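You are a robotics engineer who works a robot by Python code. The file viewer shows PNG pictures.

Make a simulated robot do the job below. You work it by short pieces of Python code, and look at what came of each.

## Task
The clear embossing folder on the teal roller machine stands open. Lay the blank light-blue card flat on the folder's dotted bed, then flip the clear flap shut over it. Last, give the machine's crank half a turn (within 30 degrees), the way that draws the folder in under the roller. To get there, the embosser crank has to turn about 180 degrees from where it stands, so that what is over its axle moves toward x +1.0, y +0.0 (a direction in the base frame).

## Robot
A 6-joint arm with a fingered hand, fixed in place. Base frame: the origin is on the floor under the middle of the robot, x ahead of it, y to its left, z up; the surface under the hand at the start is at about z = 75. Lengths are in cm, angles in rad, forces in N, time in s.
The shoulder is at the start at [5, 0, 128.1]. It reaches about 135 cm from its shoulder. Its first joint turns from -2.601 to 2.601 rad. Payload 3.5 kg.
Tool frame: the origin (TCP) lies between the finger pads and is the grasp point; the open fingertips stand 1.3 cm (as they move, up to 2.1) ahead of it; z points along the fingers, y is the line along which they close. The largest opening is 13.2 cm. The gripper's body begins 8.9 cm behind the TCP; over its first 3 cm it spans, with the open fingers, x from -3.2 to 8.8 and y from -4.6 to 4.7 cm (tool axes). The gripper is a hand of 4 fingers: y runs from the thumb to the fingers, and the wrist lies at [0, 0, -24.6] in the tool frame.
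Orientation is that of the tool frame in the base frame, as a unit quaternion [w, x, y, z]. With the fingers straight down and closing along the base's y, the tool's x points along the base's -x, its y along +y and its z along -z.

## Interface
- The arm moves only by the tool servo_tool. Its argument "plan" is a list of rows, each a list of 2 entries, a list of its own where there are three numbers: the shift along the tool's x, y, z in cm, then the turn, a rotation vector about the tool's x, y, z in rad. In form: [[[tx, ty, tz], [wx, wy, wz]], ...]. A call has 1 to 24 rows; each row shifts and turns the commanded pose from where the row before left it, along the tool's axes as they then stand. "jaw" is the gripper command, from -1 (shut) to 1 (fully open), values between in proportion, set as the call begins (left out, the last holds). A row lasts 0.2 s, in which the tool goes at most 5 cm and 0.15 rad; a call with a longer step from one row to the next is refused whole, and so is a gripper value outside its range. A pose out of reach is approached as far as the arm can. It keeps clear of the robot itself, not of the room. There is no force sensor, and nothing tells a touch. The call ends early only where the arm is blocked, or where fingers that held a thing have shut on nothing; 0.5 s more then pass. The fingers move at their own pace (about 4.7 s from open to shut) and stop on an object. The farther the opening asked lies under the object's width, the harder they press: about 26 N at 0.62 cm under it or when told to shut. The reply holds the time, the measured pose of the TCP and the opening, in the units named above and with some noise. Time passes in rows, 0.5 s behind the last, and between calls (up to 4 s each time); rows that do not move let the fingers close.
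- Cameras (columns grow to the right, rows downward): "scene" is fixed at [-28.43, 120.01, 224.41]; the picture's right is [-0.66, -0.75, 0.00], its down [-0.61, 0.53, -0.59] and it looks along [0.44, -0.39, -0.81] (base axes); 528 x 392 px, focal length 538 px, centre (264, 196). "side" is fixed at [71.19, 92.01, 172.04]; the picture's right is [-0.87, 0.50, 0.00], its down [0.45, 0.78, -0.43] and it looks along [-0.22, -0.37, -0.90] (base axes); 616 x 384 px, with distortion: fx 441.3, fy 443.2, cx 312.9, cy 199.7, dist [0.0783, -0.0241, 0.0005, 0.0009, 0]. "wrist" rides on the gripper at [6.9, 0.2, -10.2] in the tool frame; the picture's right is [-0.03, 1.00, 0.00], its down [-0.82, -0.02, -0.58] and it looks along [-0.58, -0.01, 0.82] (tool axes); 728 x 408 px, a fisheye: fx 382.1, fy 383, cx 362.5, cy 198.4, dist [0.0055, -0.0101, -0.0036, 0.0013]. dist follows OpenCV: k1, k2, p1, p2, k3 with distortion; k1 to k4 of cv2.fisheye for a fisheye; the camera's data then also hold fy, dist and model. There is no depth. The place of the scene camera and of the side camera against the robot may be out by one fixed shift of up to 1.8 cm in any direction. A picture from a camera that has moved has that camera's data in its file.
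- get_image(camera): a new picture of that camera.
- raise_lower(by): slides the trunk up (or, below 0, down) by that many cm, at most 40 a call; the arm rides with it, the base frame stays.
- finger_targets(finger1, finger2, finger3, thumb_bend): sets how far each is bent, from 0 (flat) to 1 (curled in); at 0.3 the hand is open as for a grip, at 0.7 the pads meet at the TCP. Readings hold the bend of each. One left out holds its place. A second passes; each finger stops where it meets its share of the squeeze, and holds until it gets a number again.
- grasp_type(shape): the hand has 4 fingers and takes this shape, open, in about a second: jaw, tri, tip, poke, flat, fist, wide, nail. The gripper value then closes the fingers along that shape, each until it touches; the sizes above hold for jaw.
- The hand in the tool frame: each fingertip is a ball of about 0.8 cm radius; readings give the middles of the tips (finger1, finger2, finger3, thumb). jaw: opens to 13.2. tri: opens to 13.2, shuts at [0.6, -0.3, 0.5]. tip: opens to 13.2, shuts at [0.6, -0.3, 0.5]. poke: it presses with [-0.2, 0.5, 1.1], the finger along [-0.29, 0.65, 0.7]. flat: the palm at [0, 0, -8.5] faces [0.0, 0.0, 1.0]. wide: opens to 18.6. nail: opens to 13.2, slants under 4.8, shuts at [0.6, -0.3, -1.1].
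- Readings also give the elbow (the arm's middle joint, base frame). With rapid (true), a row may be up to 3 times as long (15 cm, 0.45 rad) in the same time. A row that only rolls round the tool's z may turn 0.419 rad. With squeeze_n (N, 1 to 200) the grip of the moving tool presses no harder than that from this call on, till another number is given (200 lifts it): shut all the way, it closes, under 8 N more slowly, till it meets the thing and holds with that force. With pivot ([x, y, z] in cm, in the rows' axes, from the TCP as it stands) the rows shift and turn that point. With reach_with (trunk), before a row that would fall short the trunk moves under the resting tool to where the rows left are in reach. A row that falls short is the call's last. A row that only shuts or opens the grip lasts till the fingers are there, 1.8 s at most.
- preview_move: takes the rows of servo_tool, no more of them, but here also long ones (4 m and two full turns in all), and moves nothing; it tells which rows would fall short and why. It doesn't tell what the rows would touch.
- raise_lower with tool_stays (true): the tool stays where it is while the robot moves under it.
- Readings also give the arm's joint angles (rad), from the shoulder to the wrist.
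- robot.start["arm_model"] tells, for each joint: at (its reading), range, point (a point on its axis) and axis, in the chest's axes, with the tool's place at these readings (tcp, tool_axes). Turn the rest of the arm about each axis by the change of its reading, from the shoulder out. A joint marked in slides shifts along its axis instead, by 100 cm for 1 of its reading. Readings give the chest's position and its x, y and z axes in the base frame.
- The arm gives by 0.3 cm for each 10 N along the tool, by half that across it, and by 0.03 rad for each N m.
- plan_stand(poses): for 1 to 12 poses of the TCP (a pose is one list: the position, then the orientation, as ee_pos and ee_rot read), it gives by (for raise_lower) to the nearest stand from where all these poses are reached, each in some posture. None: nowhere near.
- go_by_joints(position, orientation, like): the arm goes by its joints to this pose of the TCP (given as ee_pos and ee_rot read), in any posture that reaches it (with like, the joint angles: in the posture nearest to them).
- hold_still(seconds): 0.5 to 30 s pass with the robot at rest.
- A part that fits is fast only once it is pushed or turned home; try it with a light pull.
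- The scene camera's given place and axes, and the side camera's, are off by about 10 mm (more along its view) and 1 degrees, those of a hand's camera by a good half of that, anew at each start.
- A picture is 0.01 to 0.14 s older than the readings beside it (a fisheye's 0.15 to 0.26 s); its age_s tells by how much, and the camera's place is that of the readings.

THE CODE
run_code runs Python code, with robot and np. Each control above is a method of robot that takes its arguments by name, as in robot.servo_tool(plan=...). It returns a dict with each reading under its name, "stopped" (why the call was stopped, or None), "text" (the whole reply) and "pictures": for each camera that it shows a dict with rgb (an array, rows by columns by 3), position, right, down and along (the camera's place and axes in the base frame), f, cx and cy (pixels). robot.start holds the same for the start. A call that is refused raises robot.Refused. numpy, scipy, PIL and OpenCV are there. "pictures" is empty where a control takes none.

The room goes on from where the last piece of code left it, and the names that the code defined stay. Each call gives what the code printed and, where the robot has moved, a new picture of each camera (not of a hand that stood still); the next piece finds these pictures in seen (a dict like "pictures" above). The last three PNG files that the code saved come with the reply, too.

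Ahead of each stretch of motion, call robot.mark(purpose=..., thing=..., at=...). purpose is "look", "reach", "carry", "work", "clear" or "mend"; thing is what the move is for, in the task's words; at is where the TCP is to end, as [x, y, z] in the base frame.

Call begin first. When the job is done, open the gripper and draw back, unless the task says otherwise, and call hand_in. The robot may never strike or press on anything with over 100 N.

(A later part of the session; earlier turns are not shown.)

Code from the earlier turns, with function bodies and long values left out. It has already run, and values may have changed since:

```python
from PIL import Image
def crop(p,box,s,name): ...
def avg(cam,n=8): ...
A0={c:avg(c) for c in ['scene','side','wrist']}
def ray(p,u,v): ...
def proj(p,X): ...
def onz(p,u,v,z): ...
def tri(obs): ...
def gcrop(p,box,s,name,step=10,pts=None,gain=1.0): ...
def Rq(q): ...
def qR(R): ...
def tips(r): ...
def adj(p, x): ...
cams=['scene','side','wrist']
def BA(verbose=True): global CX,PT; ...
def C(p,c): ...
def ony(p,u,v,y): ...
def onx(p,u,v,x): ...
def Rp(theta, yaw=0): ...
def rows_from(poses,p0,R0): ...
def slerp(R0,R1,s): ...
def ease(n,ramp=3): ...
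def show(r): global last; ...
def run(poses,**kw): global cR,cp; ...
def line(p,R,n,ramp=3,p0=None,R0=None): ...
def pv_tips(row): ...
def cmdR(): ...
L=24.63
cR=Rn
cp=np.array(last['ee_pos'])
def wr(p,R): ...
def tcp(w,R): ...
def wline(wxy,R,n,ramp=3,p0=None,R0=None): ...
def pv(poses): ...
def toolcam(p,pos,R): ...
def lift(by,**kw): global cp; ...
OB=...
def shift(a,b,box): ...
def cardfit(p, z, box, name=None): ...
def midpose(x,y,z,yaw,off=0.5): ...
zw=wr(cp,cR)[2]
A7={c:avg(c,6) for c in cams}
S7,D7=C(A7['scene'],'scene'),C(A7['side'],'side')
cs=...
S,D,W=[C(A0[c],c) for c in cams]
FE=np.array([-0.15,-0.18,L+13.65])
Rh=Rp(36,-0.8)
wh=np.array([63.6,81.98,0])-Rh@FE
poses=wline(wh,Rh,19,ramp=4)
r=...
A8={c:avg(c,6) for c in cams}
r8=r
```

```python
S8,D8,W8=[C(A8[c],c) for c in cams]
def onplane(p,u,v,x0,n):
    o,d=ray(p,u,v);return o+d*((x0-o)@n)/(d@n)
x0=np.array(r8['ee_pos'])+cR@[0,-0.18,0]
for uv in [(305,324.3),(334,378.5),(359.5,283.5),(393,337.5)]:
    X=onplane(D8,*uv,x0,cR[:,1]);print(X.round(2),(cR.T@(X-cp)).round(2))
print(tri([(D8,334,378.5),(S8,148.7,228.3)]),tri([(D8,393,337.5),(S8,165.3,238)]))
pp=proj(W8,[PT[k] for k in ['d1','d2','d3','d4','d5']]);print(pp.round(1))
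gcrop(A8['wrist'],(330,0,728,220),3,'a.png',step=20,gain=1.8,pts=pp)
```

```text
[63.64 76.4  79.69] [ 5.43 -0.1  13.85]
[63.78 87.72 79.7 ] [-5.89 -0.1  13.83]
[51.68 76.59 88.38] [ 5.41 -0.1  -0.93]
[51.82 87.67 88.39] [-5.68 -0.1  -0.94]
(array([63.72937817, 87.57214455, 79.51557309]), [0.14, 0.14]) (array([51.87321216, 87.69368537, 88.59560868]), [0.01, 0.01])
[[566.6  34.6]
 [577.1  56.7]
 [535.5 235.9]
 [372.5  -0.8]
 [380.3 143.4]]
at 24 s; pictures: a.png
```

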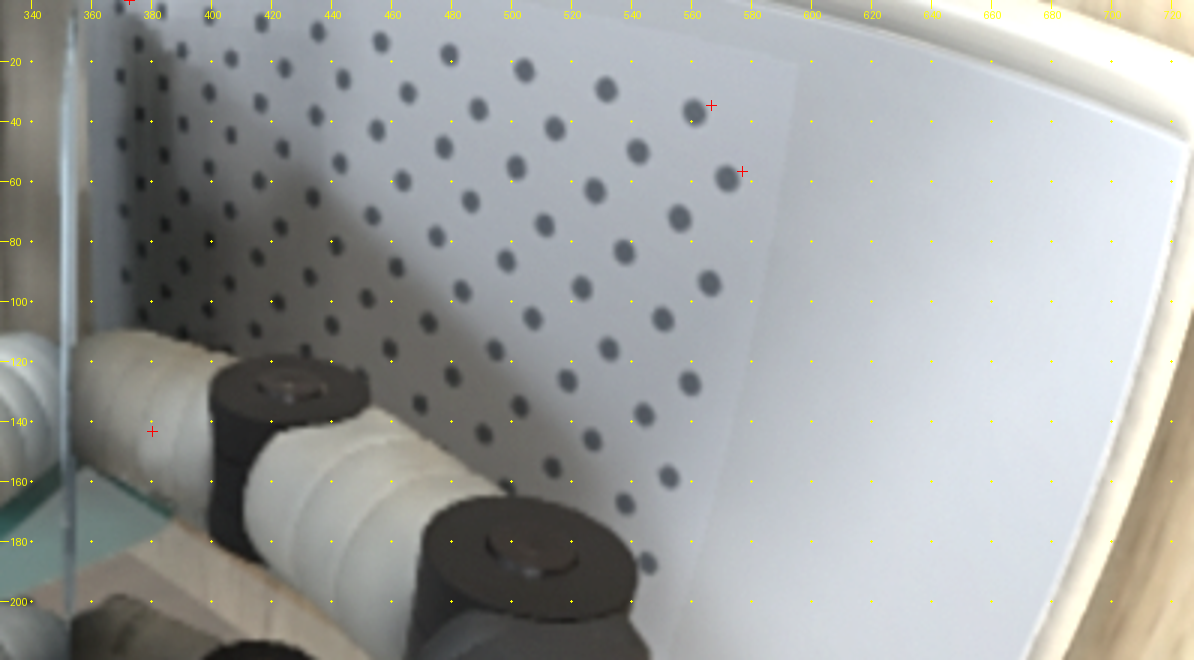

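```python
w=A8['wrist']
OB+=[('d1','wrist',w,(561,36.8),1),('d2','wrist',w,(571.8,59),1),('d4','wrist',w,(369.4,1.5),1)]
BA(False);print({k:PT[k].round(2).tolist() for k in ['d1','d2','d3','d4','d5','hub','hin','hend','tab']})
th=40.5;Rd=Rp(th,-0.5)
hz=zw-0.08-(L+.5)*np.sin(np.radians(th))+0.13-PT['d1'][2]
px=64.1-np.sqrt(13.3**2-hz**2)
wd=np.array([px,81.95,0])-Rd@[-0.15,-0.18,L+.5];wd[2]=zw;print(hz,px,wd,wd+Rd@[0,7.4,L+.5])
poses=wline(wd,Rd,5,ramp=2)
print([(wr(p,R)+R@FE).round(2).tolist() for p,R in poses])
robot.mark(purpose='carry',thing='light-blue card',at=poses[-1][0].round(1).tolist())
if pv(poses):
    r=run(poses)
    robot.mark(purpose='clear',thing='light-blue card',at=cp.round(1).tolist())
    r=run([(cp,cR)]*15,jaw=1)
A9={c:avg(c,6) for c in cams};r9=r
gcrop(A9['side'],(280,260,480,384),6,'c.png',step=10,gain=1.4)
gcrop(A9['scene'],(125,180,235,290),9,'b.png',step=10,gain=1.4)
```

```text
{'d1': [50.44, 77.02, 78.72], 'd2': [49.79, 77.81, 78.72], 'd3': [49.78, 87.21, 78.72], 'd4': [63.72, 77.05, 78.72], 'd5': [63.08, 87.28, 78.73], 'hub': [69.37, 69.91, 83.36], 'hin': [69.36, 70.03, 89.15], 'hend': [69.38, 64.66, 89.07], 'tab': [43.88, 94.74, 89.75]}
7.242746632664449 52.945062921960165 [ 33.71858344  81.96778123 102.22996134] [48.02112518 81.84296484 80.28232774]
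[[63.55, 81.97, 79.67], [63.4, 81.94, 79.07], [63.18, 81.9, 78.28], [63.01, 81.87, 77.7], [62.94, 81.86, 77.51]]
every row is in reach
fingertips at the last pose, as now bent (base frame): [[52.5, 79.9, 85.5], [52.6, 83.5, 85.6], [53.4, 83.5, 86.4], [53.3, 79.9, 86.3]]
t 25.9 stopped None pos [52.32, 81.62, 86.17] cmd [52.45 81.8  86.23] rot err [-0.003  0.002 -0.001]
 grip 0.03 bend [0.71, 0.72, 0.7, 0.71] q [-1.234, 0.0, 0.187, 0.202, -0.836, -1.328, -1.791] chest [0.01, 0.02, 102.11]
 tips tool [[1.75, 0.51, 0.57], [-1.82, 0.38, 0.55], [-1.77, -0.8, 0.49], [1.77, -0.74, 0.45]]
 tips base [[52.4, 79.87, 85.42], [52.51, 83.44, 85.52], [53.23, 83.38, 86.45], [53.13, 79.84, 86.45]]
t 30.6 stopped None pos [52.33, 81.63, 86.15] cmd [52.45 81.8  86.23] rot err [-0.003  0.002 -0.001]
 grip 13.16 bend [0.3, 0.3, 0.3, 0.3] q [-1.234, 0.0, 0.187, 0.202, -0.836, -1.328, -1.791] chest [0.01, 0.02, 102.11]
 tips tool [[1.77, 7.34, 0.46], [-1.84, 7.37, 0.49], [-1.84, -7.39, 0.47], [1.82, -7.4, 0.46]]
 tips base [[47.89, 79.88, 80.28], [47.92, 83.49, 80.23], [57.51, 83.44, 91.45], [57.48, 79.78, 91.48]]
at 31 s; pictures: scene, wrist, side, c.png, b.png
```

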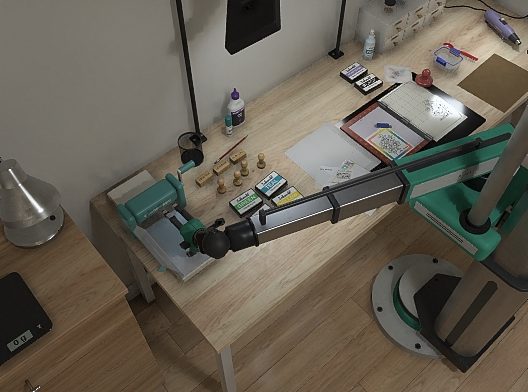

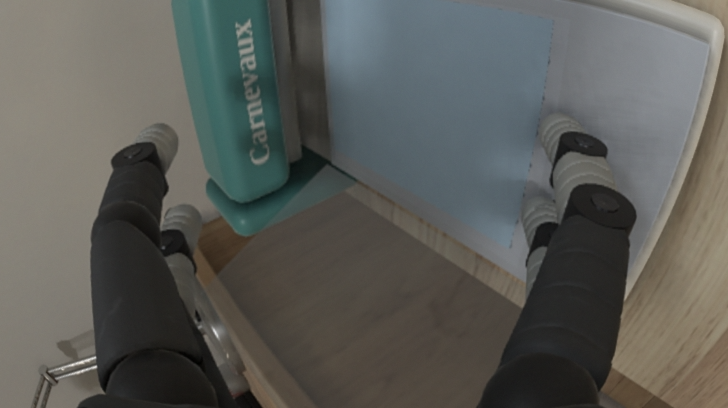

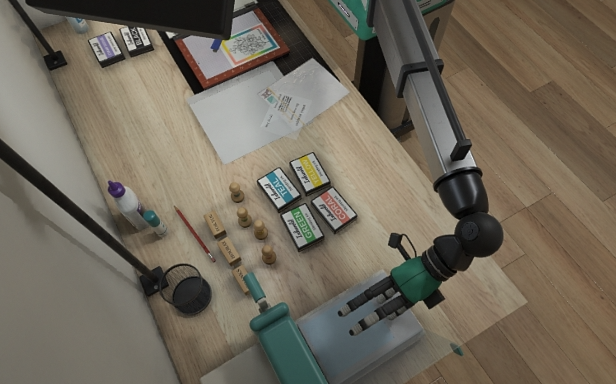

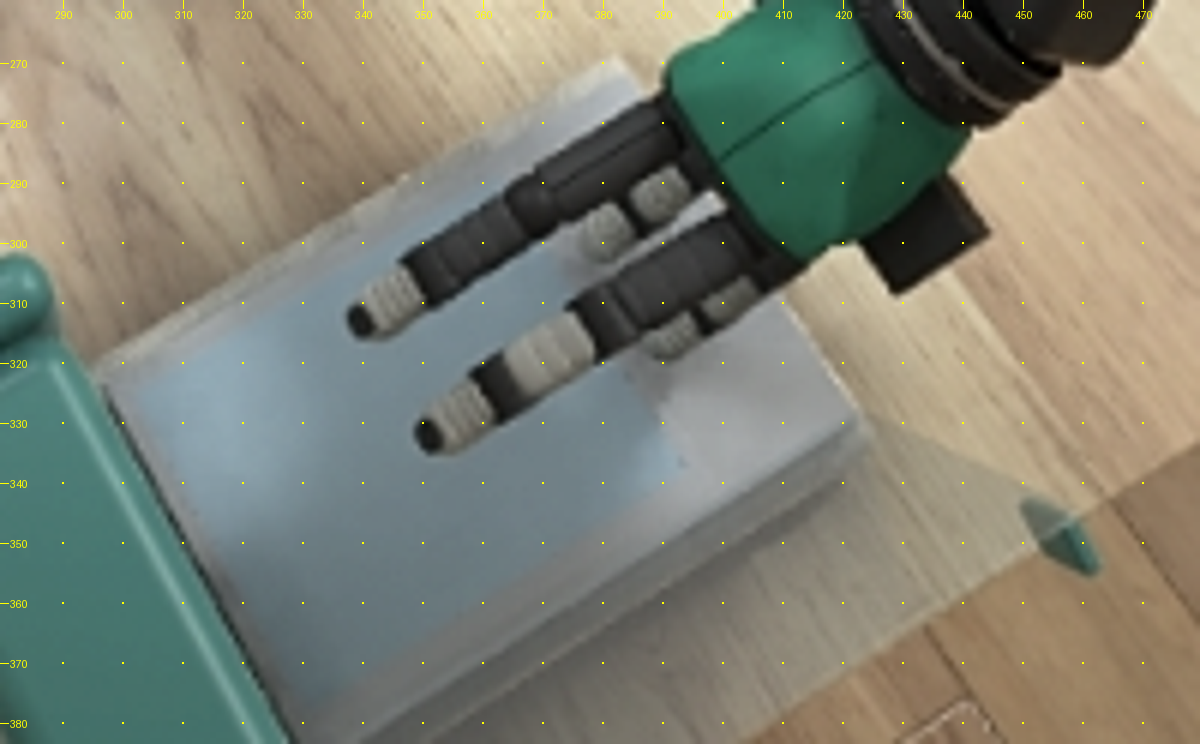

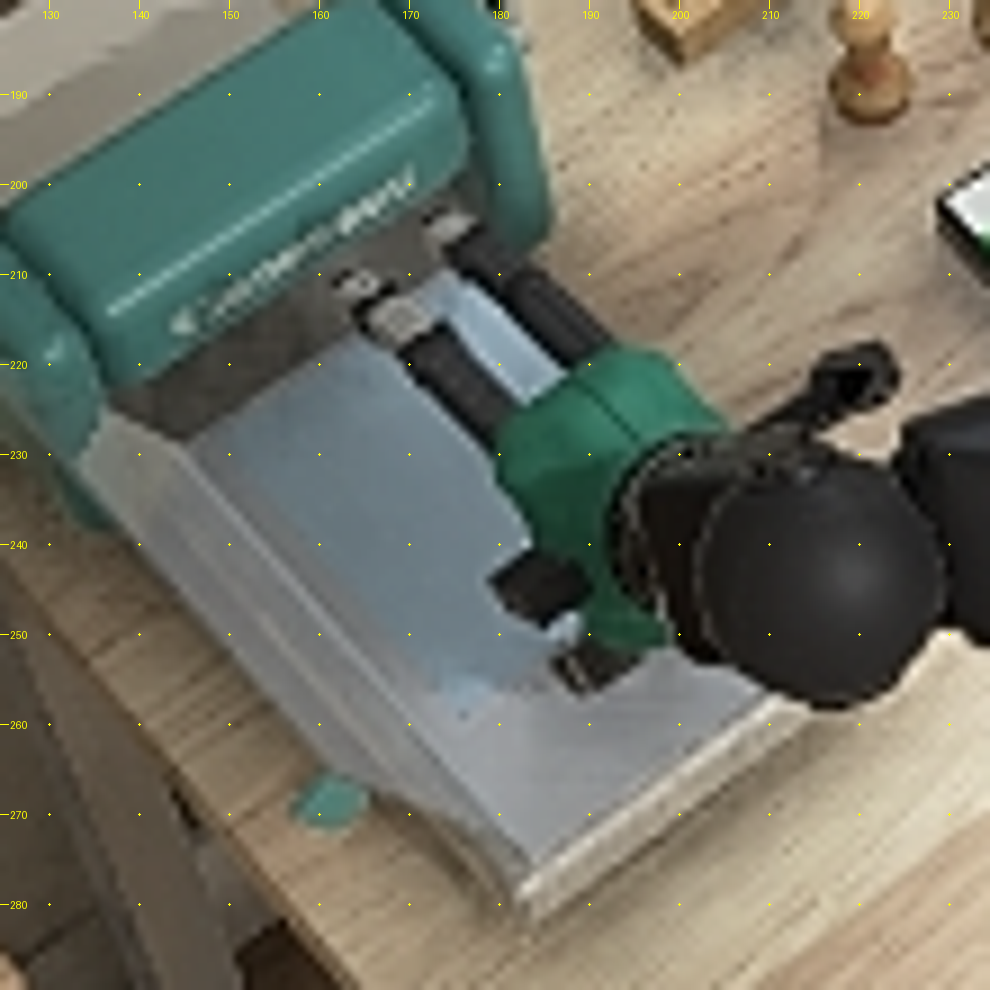

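```python
S9,D9,W9=[C(A9[c],c) for c in cams]
gcrop(A9['wrist'],(290,0,728,320),2.8,'a.png',step=20,gain=1.8)
gcrop(A7['wrist'],(250,220,440,370),6,'b.png',step=10,gain=2.4)
S,D,W=[C(A0[c],c) for c in cams]
im1=Image.fromarray(np.clip(A0['side']['rgb']*1.6,0,255).astype(np.uint8)).crop((415,322,475,372)).resize((720,600),Image.BICUBIC)
im2=Image.fromarray(np.clip(A0['scene']['rgb']*1.5,0,255).astype(np.uint8)).crop((145,248,195,298)).resize((600,600),Image.BICUBIC)
im=Image.new('RGB',(1320,600));im.paste(im1,(0,0));im.paste(im2,(720,0));im.save('c.png')
print([onz(W9,u,v,78.75).round(2) for u,v in [(554,19),(511,247),(332,158),(327,20)]])
```

```text
[array([49.44, 75.91, 78.75]), array([49.38, 87.23, 78.75]), array([64.88, 88.36, 78.75]), array([64.32, 77.85, 78.75])]
at 31 s; pictures: a.png, b.png, c.png
```

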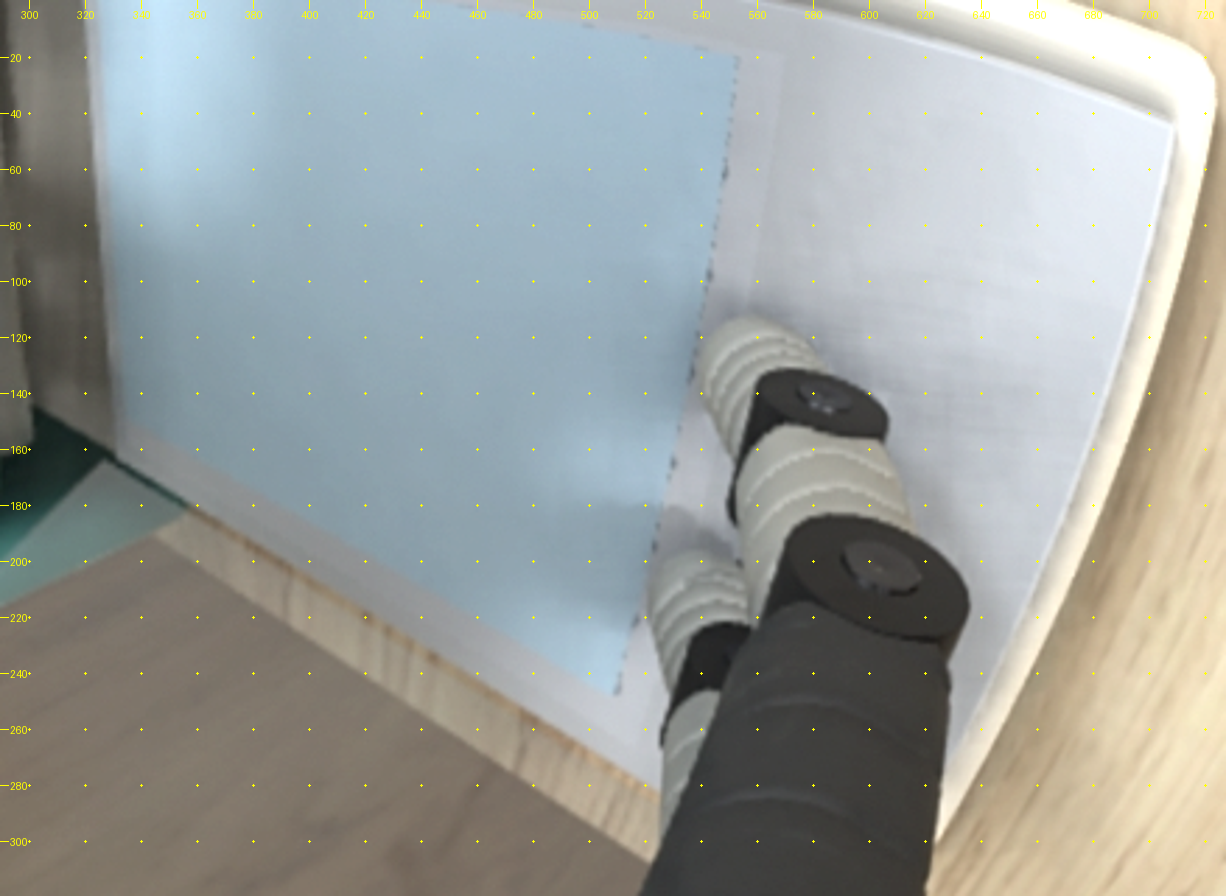

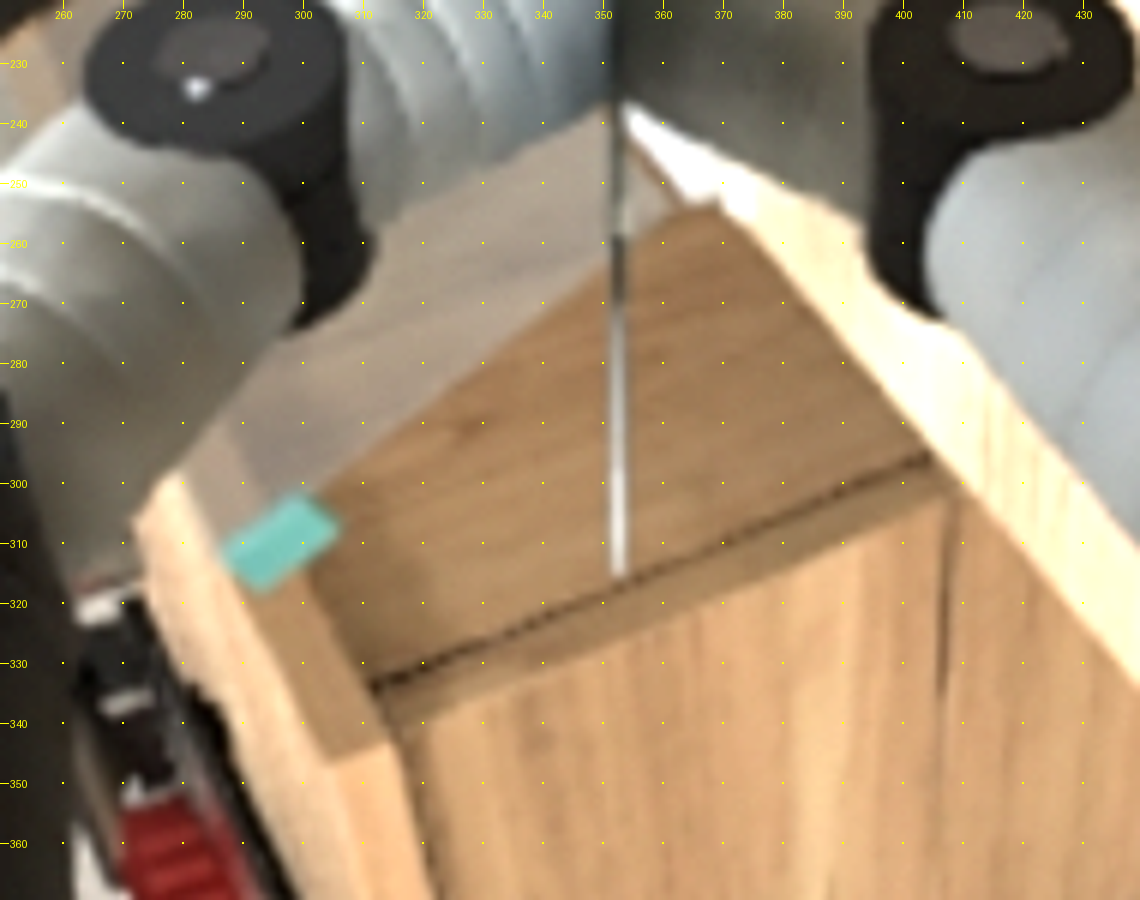

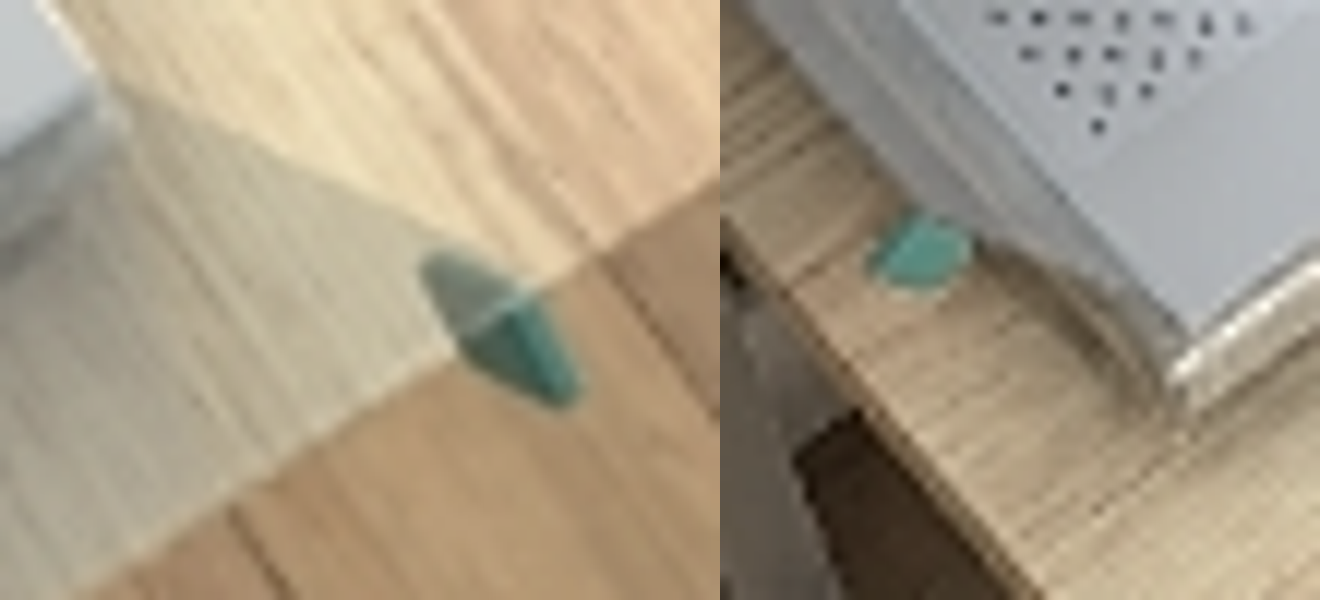

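```python
W7=C(A7['wrist'],'wrist')
print('free corner',tri([(S,165.8,267.6),(D,458.7,345.7)]))
for uv in [(286,311),(299,301),(306.3,307.5),(293,319)]: print('tab',onx(W7,*uv,43.8).round(2))
for uv in [(302,300.5),(330,278),(350,263.5),(362,255)]: print('near edge',onx(W7,*uv,43.55).round(2))
for uv in [(424,328.5),(440,336.2),(458.7,345.7)]: print('near edge side',onx(D,*uv,43.55).round(2))
for uv in [(328,164),(290,199)]: print('far edge',onx(W9,*uv,64.9).round(2))
# lines parallel to x: intersect the planes seen from two cameras
def xline(obsl):
    A=[];b=[]
    for p,u,v in obsl:
        o,d=ray(p,u,v);n=np.cross(d,[1,0,0]);n/=np.linalg.norm(n);A.append(n[1:]);b.append(n@o)
    return np.linalg.lstsq(np.array(A),np.array(b),rcond=None)[0].round(2)
print('free edge',xline([(D,430,364.3),(S,150,250.5),(W7,279.5,298)]))
print('bed +y edge',xline([(D,400,343.5),(W9,400,205)]))
print('flap inner edge',xline([(D,424,328.5),(W9,400,224.5),(W7,362,255)]))
print('neighbour desk', tri([(S,127,290.5),(W7,314,343.5)]))
```

```text
free corner (array([43.14595737, 94.09393159, 90.03876316]), [0.46, 0.46])
tab [43.8  94.07 91.1 ]
tab [43.8  93.09 89.  ]
tab [43.8  94.86 88.21]
tab [43.8  96.16 90.46]
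near edge [43.55 92.93 88.63]
near edge [43.55 90.73 84.21]
near edge [43.55 89.5  81.12]
near edge [43.55 88.8  79.26]
near edge side [43.55 88.99 79.3 ]
near edge side [43.55 91.72 85.17]
near edge side [43.55 94.51 90.87]
far edge [64.9  88.74 79.15]
far edge [64.9  90.26 82.83]
free edge [94.29 91.17]
bed +y edge [88.94 78.69]
flap inner edge [89.11 79.46]
neighbour desk (array([ 45.28496664, 105.47799344,  88.04315127]), [0.01, 0.01])
at 31 s; pictures: none, as the robot has not moved
```

```python
from scipy.interpolate import CubicSpline, PchipInterpolator
def pose_for(X,off,yaw=0):
    # pose that puts the hand's point off (from the wrist, tool axes) at X, at the present wrist height
    rr=np.hypot(off[1],off[2]);th=np.degrees(np.arcsin(min(1,(zw-X[2])/rr))-np.arctan2(off[1],off[2]))
    R=Rp(th,yaw);w=np.array(X)-R@off;w[2]=zw;return tcp(w,R),R
def spline(P,n,ramp=3):
    P=np.array(P,float);d=np.r_[0,np.cumsum(np.linalg.norm(np.diff(P[:,:3],axis=0),axis=1))]
    return PchipInterpolator(d/d[-1],P)(np.clip(ease(n,ramp),0,1))
TH=np.array([1.8,-4.0,L+.5])
X0=wr(cp,cR)+cR@TH;print(X0)
path=spline([list(X0)+[-0.5],(49.5,81.5,92.0,-.3),(45.6,85.5,93.4,0),(45.2,90,93.5,0),(45.3,94.6,93.3,0),(45.8,96.4,91.8,0),(46.4,96.2,89.6,0)],17)
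poses=[pose_for(p[:3],TH,p[3]) for p in path]
for p,R in poses: print((wr(p,R)+R@TH).round(1),(wr(p,R)+R@[-1.8,4,L+.5]).round(1))
robot.mark(purpose='reach',thing='clear flap',at=poses[-1][0].round(1).tolist())
if pv(poses): r=run(poses,jaw=-0.03)
A10={c:avg(c,4) for c in cams};r10=r
gcrop(A10['wrist'],(100,0,600,320),2.4,'a.png',step=20,gain=1.8)
```

```text
[55.40884326 79.97842466 88.95095575]
[55.1 80.  89.1] [50.  83.6 83. ]
[54.2 80.  89.6] [49.2 83.7 83.4]
[52.8 80.3 90.4] [48.  83.9 84. ]
[51.2 80.8 91.2] [46.6 84.4 84.7]
[49.7 81.4 91.9] [45.3 85.  85.2]
[48.1 82.3 92.5] [44.  85.9 85.7]
[46.6 83.7 93.1] [42.6 87.3 86.2]
[45.7 85.2 93.4] [41.7 88.8 86.4]
[45.4 86.9 93.5] [41.5 90.5 86.5]
[45.2 88.9 93.5] [41.3 92.5 86.5]
[45.2 90.8 93.5] [41.3 94.4 86.5]
[45.2 92.8 93.4] [41.3 96.4 86.5]
[45.3 94.6 93.3] [41.3 98.2 86.3]
[45.7 96.2 92.2] [41.4 99.8 85.5]
[46.1 96.4 90.9] [ 41.4 100.   84.4]
[46.3 96.3 89.9] [41.4 99.9 83.6]
[46.4 96.2 89.6] [41.4 99.8 83.4]
every row is in reach
fingertips at the last pose, as now bent (base frame): [[39.3, 96.1, 80.6], [39.3, 99.7, 80.6], [48.5, 99.7, 92.1], [48.5, 96.1, 92.1]]
t 34.5 stopped None pos [43.46, 97.9, 86.68] cmd [43.5 98.  86.8] rot err [-0.006  0.002 -0.006]
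 grip 6.36 bend [0.5, 0.51, 0.51, 0.51] q [-1.377, 0.0, 0.253, 0.267, -0.885, -1.426, -1.695] chest [0.01, 0.02, 102.11]
 tips tool [[1.68, 3.96, 0.51], [-1.74, 3.99, 0.48], [-1.85, -3.98, 0.6], [1.73, -4.01, 0.49]]
 tips base [[41.36, 96.21, 83.29], [41.34, 99.63, 83.26], [46.44, 99.75, 89.39], [46.35, 96.17, 89.5]]
at 34 s; pictures: scene, wrist, side, a.png
```

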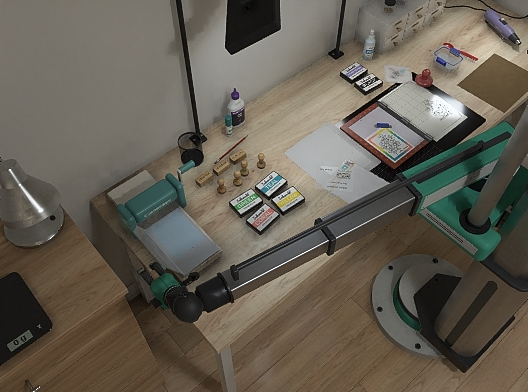

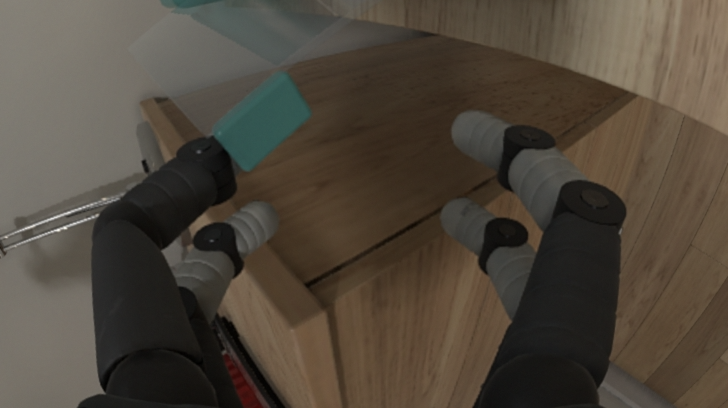

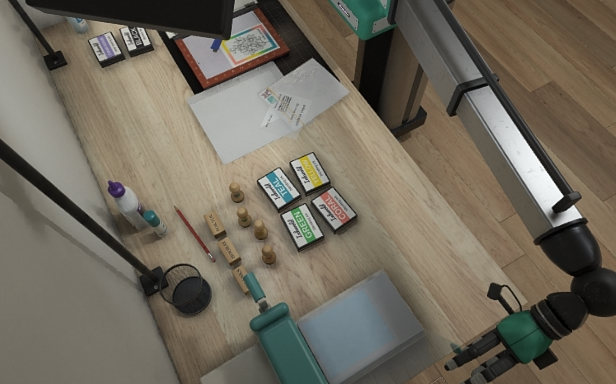

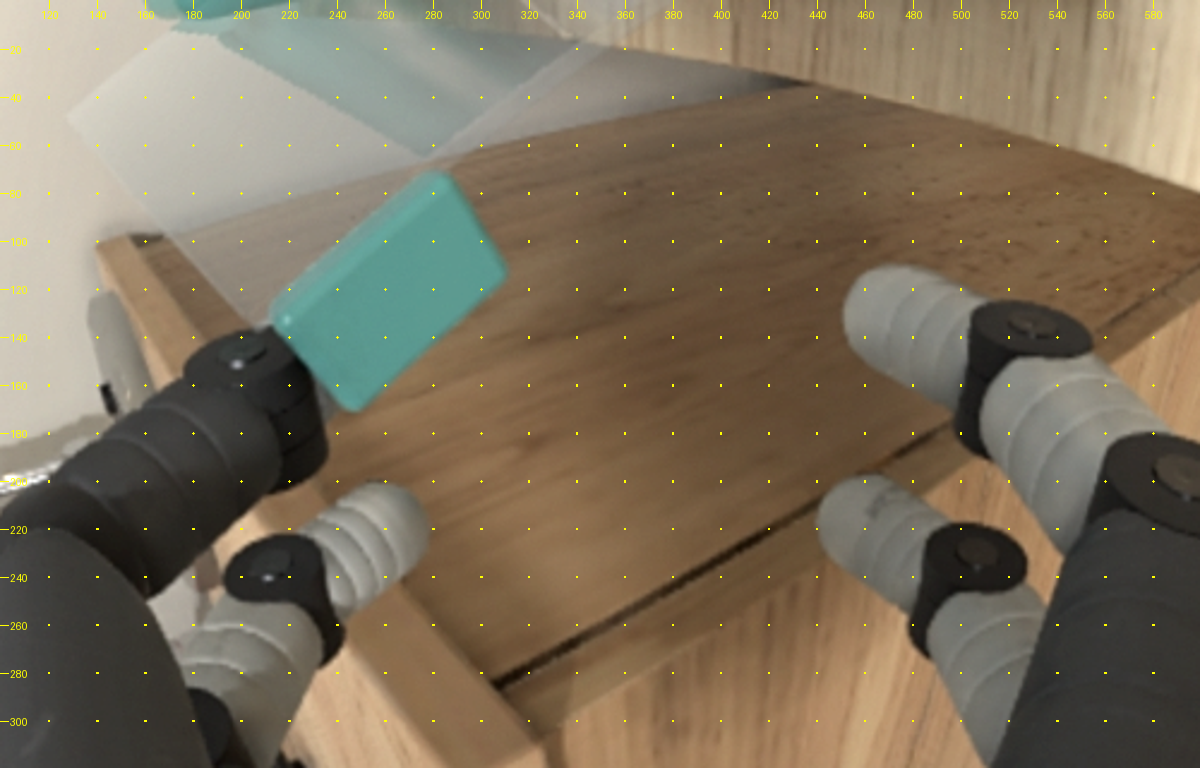

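```python
H=np.array([88.65,78.9])
def arcp(phi,r=11.9,o=0.95,x=46.6):
    a=np.radians(phi);q=H+r*np.array([-np.cos(a),np.sin(a)])+o*np.array([np.sin(a),np.cos(a)]);return np.array([x,*q])
X0=wr(cp,cR)+cR@TH
path=spline([X0]+[arcp(a) for a in (112,102,90,78,66,54)],13,3)
print(path.round(1))
poses=[pose_for(p,TH) for p in path]
robot.mark(purpose='work',thing='clear flap',at=poses[-1][0].round(1).tolist())
if pv(poses): r=run(poses)
A11={c:avg(c,4) for c in cams};r11=r
gcrop(A11['scene'],(125,180,255,290),8,'b.png',step=10,gain=1.4)
```

```text
[[46.4 96.  89.6]
 [46.5 95.2 89.6]
 [46.6 94.1 89.6]
 [46.6 92.7 90. ]
 [46.6 91.4 90.5]
 [46.6 90.  90.8]
 [46.6 88.5 90.8]
 [46.6 87.1 90.7]
 [46.6 85.7 90.5]
 [46.6 84.3 90. ]
 [46.6 83.3 89.6]
 [46.6 82.6 89.2]
 [46.6 82.4 89.1]]
every row is in reach
fingertips at the last pose, as now bent (base frame): [[41.5, 82.3, 82.9], [41.5, 85.9, 82.9], [46.7, 85.9, 88.9], [46.6, 82.3, 89.0]]
t 37.5 stopped None pos [43.64, 84.07, 86.25] cmd [43.64 84.22 86.35] rot err [-0.002 -0.005  0.001]
 grip 6.4 bend [0.5, 0.51, 0.51, 0.5] q [-1.34, 0.0, 0.185, 0.199, -0.862, -1.395, -1.723] chest [-0.07, 0.02, 102.03]
 tips tool [[1.68, 3.96, 0.51], [-1.74, 3.99, 0.48], [-1.85, -3.98, 0.6], [1.73, -4.01, 0.49]]
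 tips base [[41.49, 82.38, 82.89], [41.45, 85.8, 82.88], [46.65, 85.93, 88.92], [46.59, 82.35, 89.02]]
at 37 s; pictures: scene, wrist, side, b.png
```

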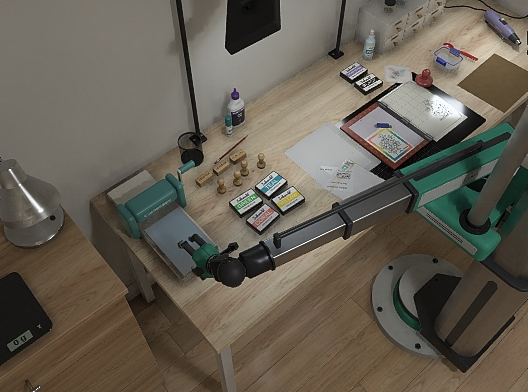

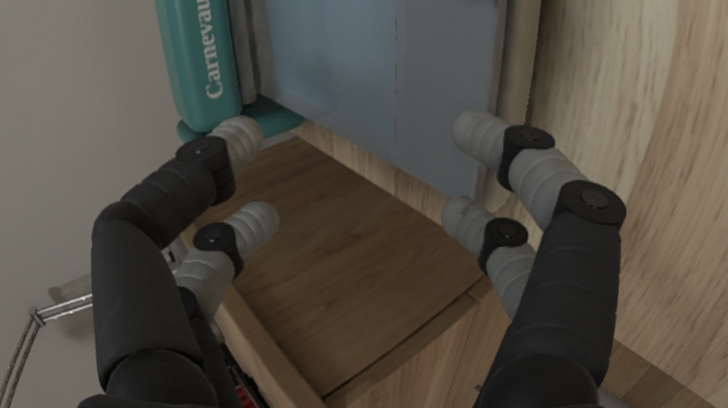

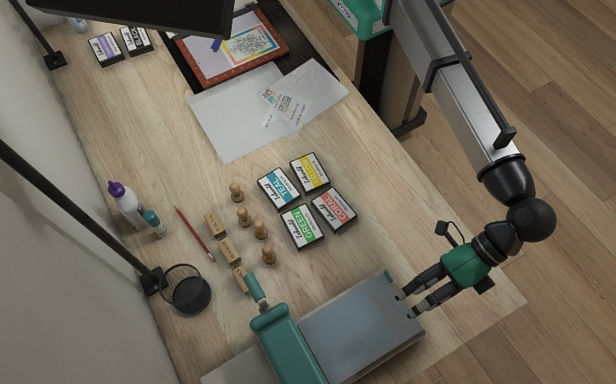

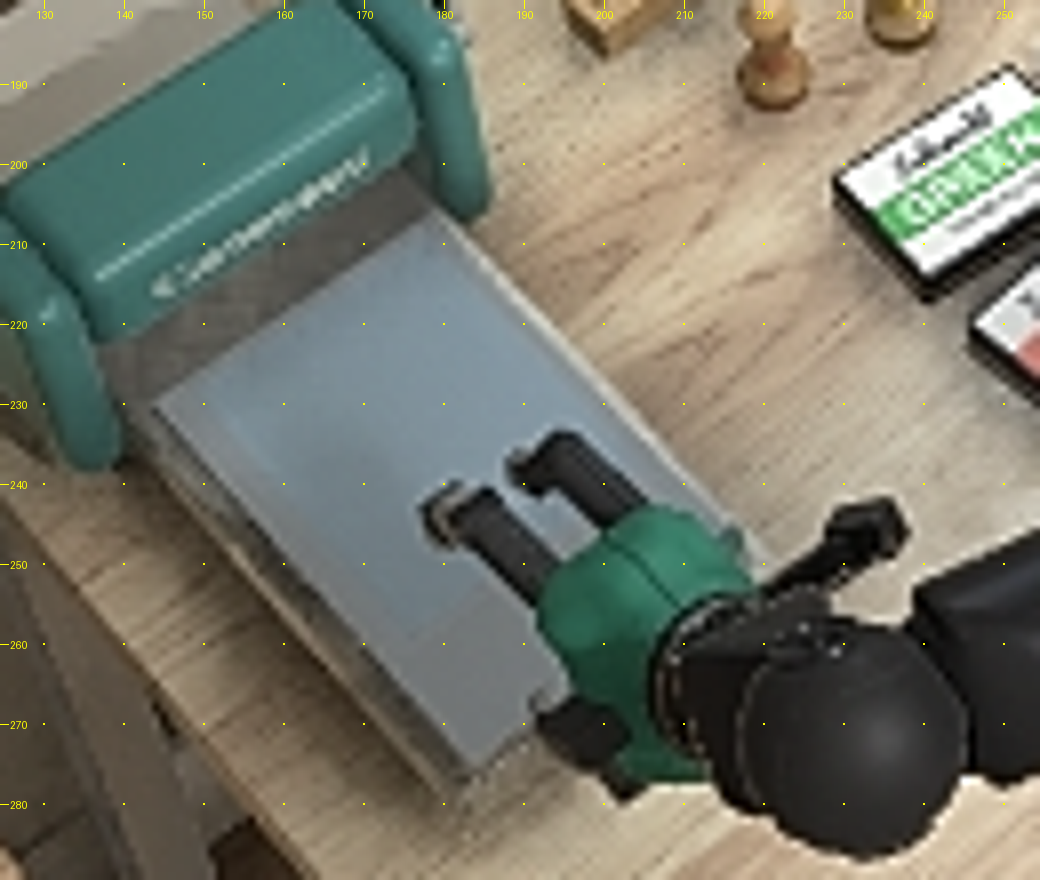

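```python
S11,D11,W11=[C(A11[c],c) for c in cams]
gcrop(A11['side'],(280,255,440,384),7,'a.png',step=10,gain=1.5,pts=proj(D11,[(43.8,76.4,81),(43.5,75.15,79),(43.5,88.7,79)]))
for a in [(229,54),(281,27)]:
    for b in [(229,40)]: print(tri([(S11,*a),(D11,*b)]))
print([onz(D11,229,40,z).round(1) for z in (110,120,130,140)])
gcrop(A11['scene'],(150,0,380,200),4,'b.png',step=20,gain=1.6)
```

```text
(array([ 59.70389581,  54.428523  , 133.65253656]), [0.09, 0.09])
(array([ 57.82604504,  42.26743871, 130.29049817]), [6.09, 6.09])
[array([ 52.9,  30.4, 110. ]), array([ 55.7,  40.5, 120. ]), array([ 58.6,  50.6, 130. ]), array([ 61.5,  60.7, 140. ])]
at 37 s; pictures: a.png, b.png
```

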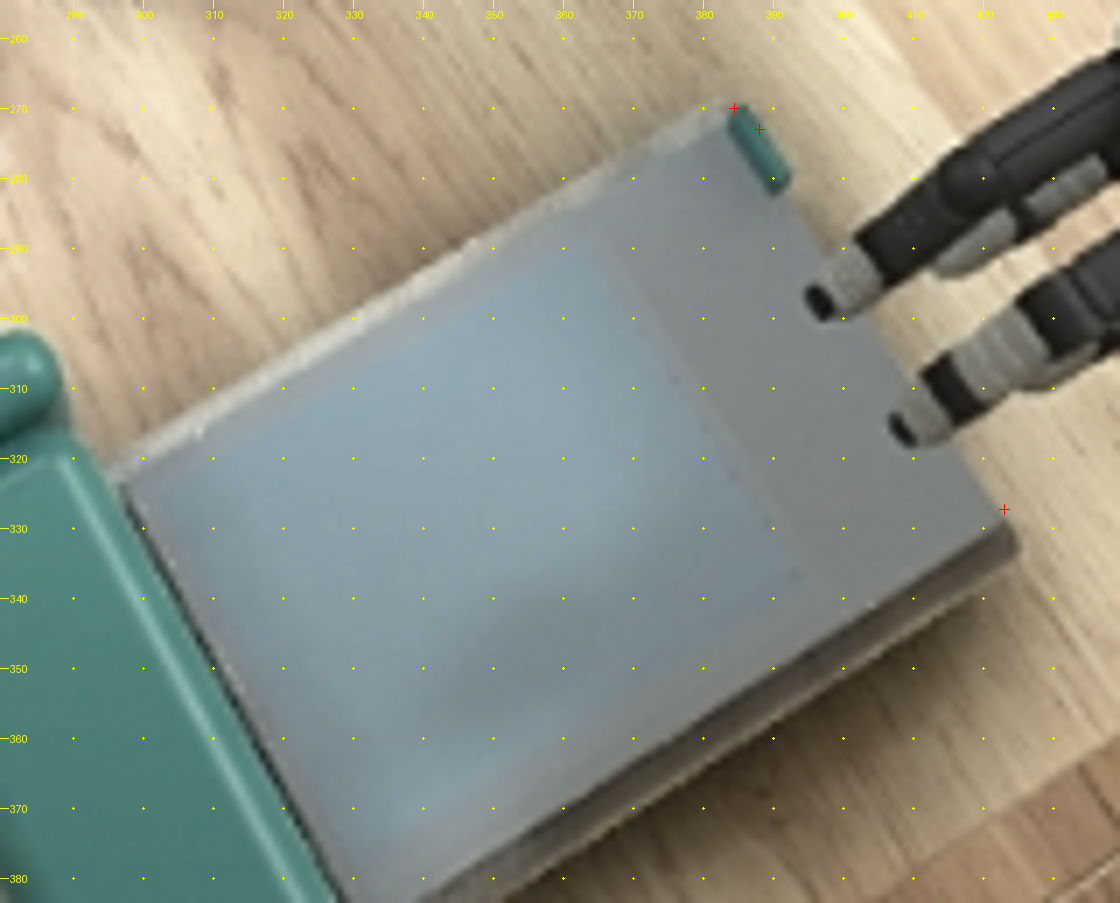

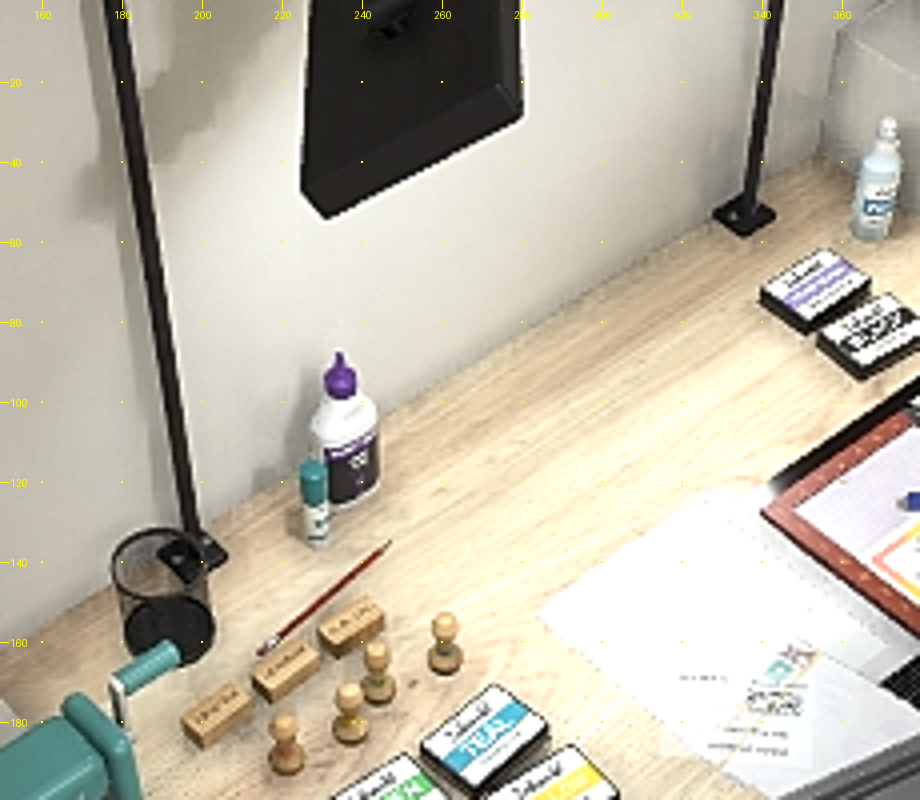

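```python
MID=np.array([0,0,L+.5]);G=np.array([0,0,L+1.0])
AX=np.array([69.35,83.35]);RC=5.77;YC=66.9
def hp(psi): a=np.radians(psi);return np.array([AX[0]+RC*np.sin(a),YC,AX[1]+RC*np.cos(a)])
X0=wr(cp,cR)+cR@MID
path=spline([X0,(52,74.5,88.8),(59.5,68.3,90.6),(63,67.05,91.0),(66,YC,90.9)],14,3)
poses=[pose_for(p,MID) for p in path]
ok=pv(poses+[pose_for(hp(a),G) for a in (0,20,40,60,80,100,120,140,160,180)])
robot.mark(purpose='reach',thing='embosser crank',at=pose_for(hp(0),G)[0].round(1).tolist())
if ok:
    r=run(poses,jaw=-0.36)
    A12={c:avg(c,6) for c in cams};r12=r
    W12=C(A12['wrist'],'wrist');pp=proj(W12,[PT[k] for k in ('hend','hin','hub')]);print(pp)
    gcrop(A12['wrist'],(260,0,560,240),4,'a.png',step=10,gain=1.6,pts=pp)
```

```text
every row is in reach
fingertips at the last pose, as now bent (base frame): [[65.3, 64.9, 76.9], [65.4, 68.5, 76.9], [73.1, 68.5, 79.0], [73.0, 64.9, 79.1]]
t 40.5 stopped None pos [65.58, 66.73, 91.17] cmd [65.55 66.9  91.13] rot err [-0.007 -0.     0.003]
 grip 4.23 bend [0.57, 0.57, 0.57, 0.57] q [-1.047, 0.0, 0.14, 0.152, -1.044, -1.107, -1.831] chest [0.07, -0.02, 102.15]
 tips tool [[1.74, 2.91, 0.47], [-1.84, 2.9, 0.45], [-1.78, -2.91, 0.55], [1.8, -2.81, 0.48]]
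 tips base [[64.69, 64.97, 88.37], [64.67, 68.55, 88.37], [67.38, 68.53, 93.51], [67.28, 64.95, 93.47]]
[[359.84124541  90.08400645]
 [361.36313874 195.49809486]
 [455.04019769 165.04693338]]
at 41 s; pictures: scene, wrist, side, a.png
```

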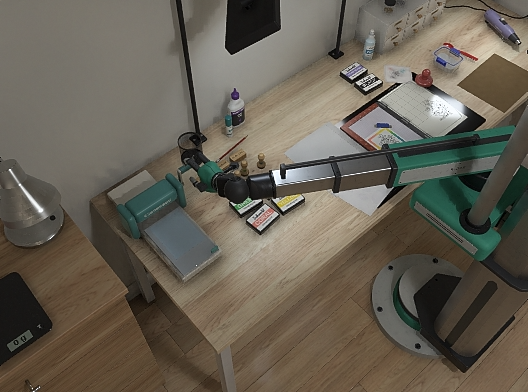

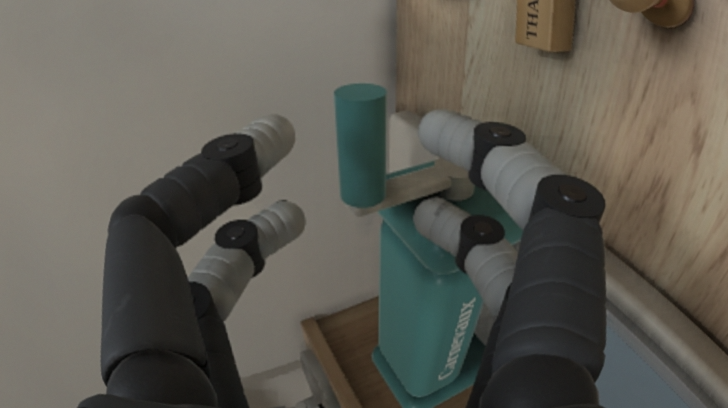

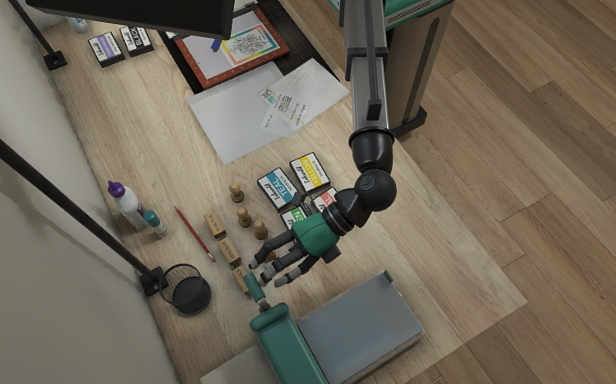

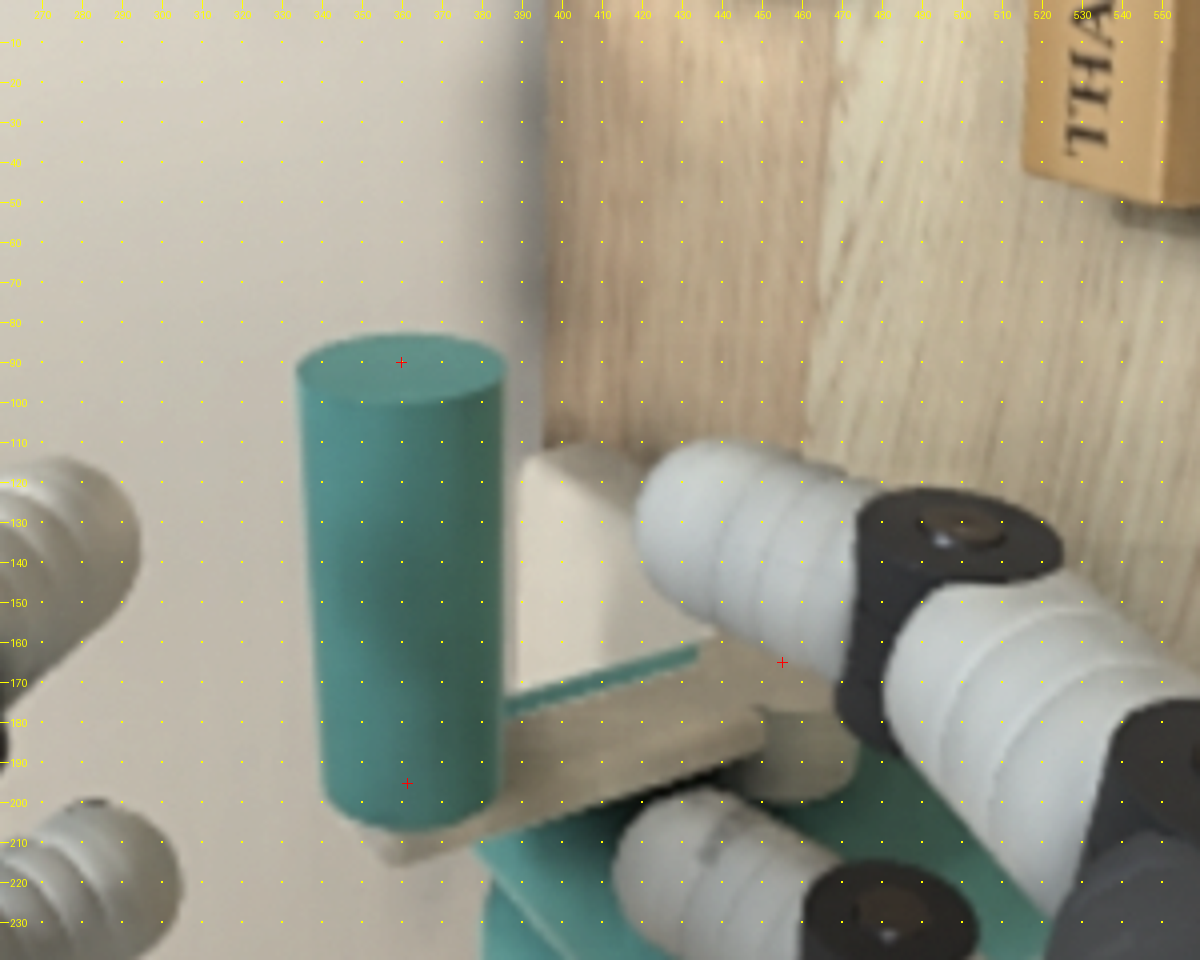

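```python
w=A12['wrist']
OB+=[('hend','wrist',w,(359.8,91.3),1),('hin','wrist',w,(362,195.3),1.5),
 ('blk','wrist',w,(515.5,42.5),1),('blk','side',A0['side'],(244.5,292.3),.8),('blk','wrist',A0['wrist'],(308.7,315.5),.8),('blk','scene',A0['scene'],(194.5,180),.8)]
BA(False);print({k:PT[k].round(2).tolist() for k in ['hub','hin','hend','blk']})
W12=C(w,'wrist')
print('D',np.linalg.norm(ony(W12,333.5,92,PT['hend'][1])-ony(W12,386,91,PT['hend'][1])))
print('blk near',onz(W12,551,51,PT['blk'][2]))
print('arm',[ony(W12,u,v,PT['hin'][1]+.1).round(2) for u,v in [(448,176),(437,159),(386,196),(386,179)]])
print('hub edge',[ony(W12,u,v,PT['hin'][1]+.1).round(2) for u,v in [(455,177.5),(468,176)]])
```

```text
{'hub': [69.37, 69.91, 83.35], 'hin': [69.36, 70.02, 89.13], 'hend': [69.35, 64.69, 89.09], 'blk': [71.55, 63.87, 77.36]}
D 2.2008947528779674
blk near [68.74091536 63.61826976 77.35976502]
arm [array([68.91, 70.12, 84.18]), array([70.69, 70.12, 83.63]), array([68.87, 70.12, 88.04]), array([70.22, 70.12, 87.28])]
hub edge [array([68.61, 70.12, 83.93]), array([68.39, 70.12, 83.19])]
at 41 s; pictures: none, as the robot has not moved
```

```python
AX=np.array([69.36,83.35]);RC=5.78;YC=67.15
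X0=wr(cp,cR)+cR@G
poses=[pose_for(X0+(hp(0)-X0)*s,G) for s in (0.35,0.8,1,1,1,1,1)]
if pv(poses): r=run(poses,jaw=-0.75,squeeze_n=20)
A13={c:avg(c,4) for c in cams};r13=r
W13=C(A13['wrist'],'wrist');pp=proj(W13,[PT[k] for k in ('hend','hin','hub')]);print(pp)
gcrop(A13['wrist'],(220,60,520,300),4,'a.png',step=10,gain=1.6,pts=pp)
```

```text
every row is in reach
fingertips at the last pose, as now bent (base frame): [[67.4, 65.2, 86.8], [67.4, 68.8, 86.8], [70.4, 68.8, 91.8], [70.3, 65.2, 91.7]]
t 42.2 stopped None pos [68.29, 66.94, 89.61] cmd [68.5  67.15 89.64] rot err [ 0.003 -0.002  0.003]
 grip 1.89 bend [0.67, 0.67, 0.65, 0.64] q [-1.009, 0.0, 0.15, 0.162, -0.956, -1.093, -1.883] chest [0.04, -0.04, 102.15]
 tips tool [[1.78, 1.34, 0.41], [-1.74, 1.37, 0.44], [-1.82, -1.52, 0.42], [1.82, -1.52, 0.56]]
 tips base [[67.97, 65.16, 88.24], [67.97, 68.68, 88.21], [69.42, 68.76, 90.71], [69.55, 65.12, 90.63]]
[[354.99886358 116.73974231]
 [358.78914151 235.20425941]
 [461.05532748 190.86355459]]
at 42 s; pictures: scene, wrist, side, a.png
```

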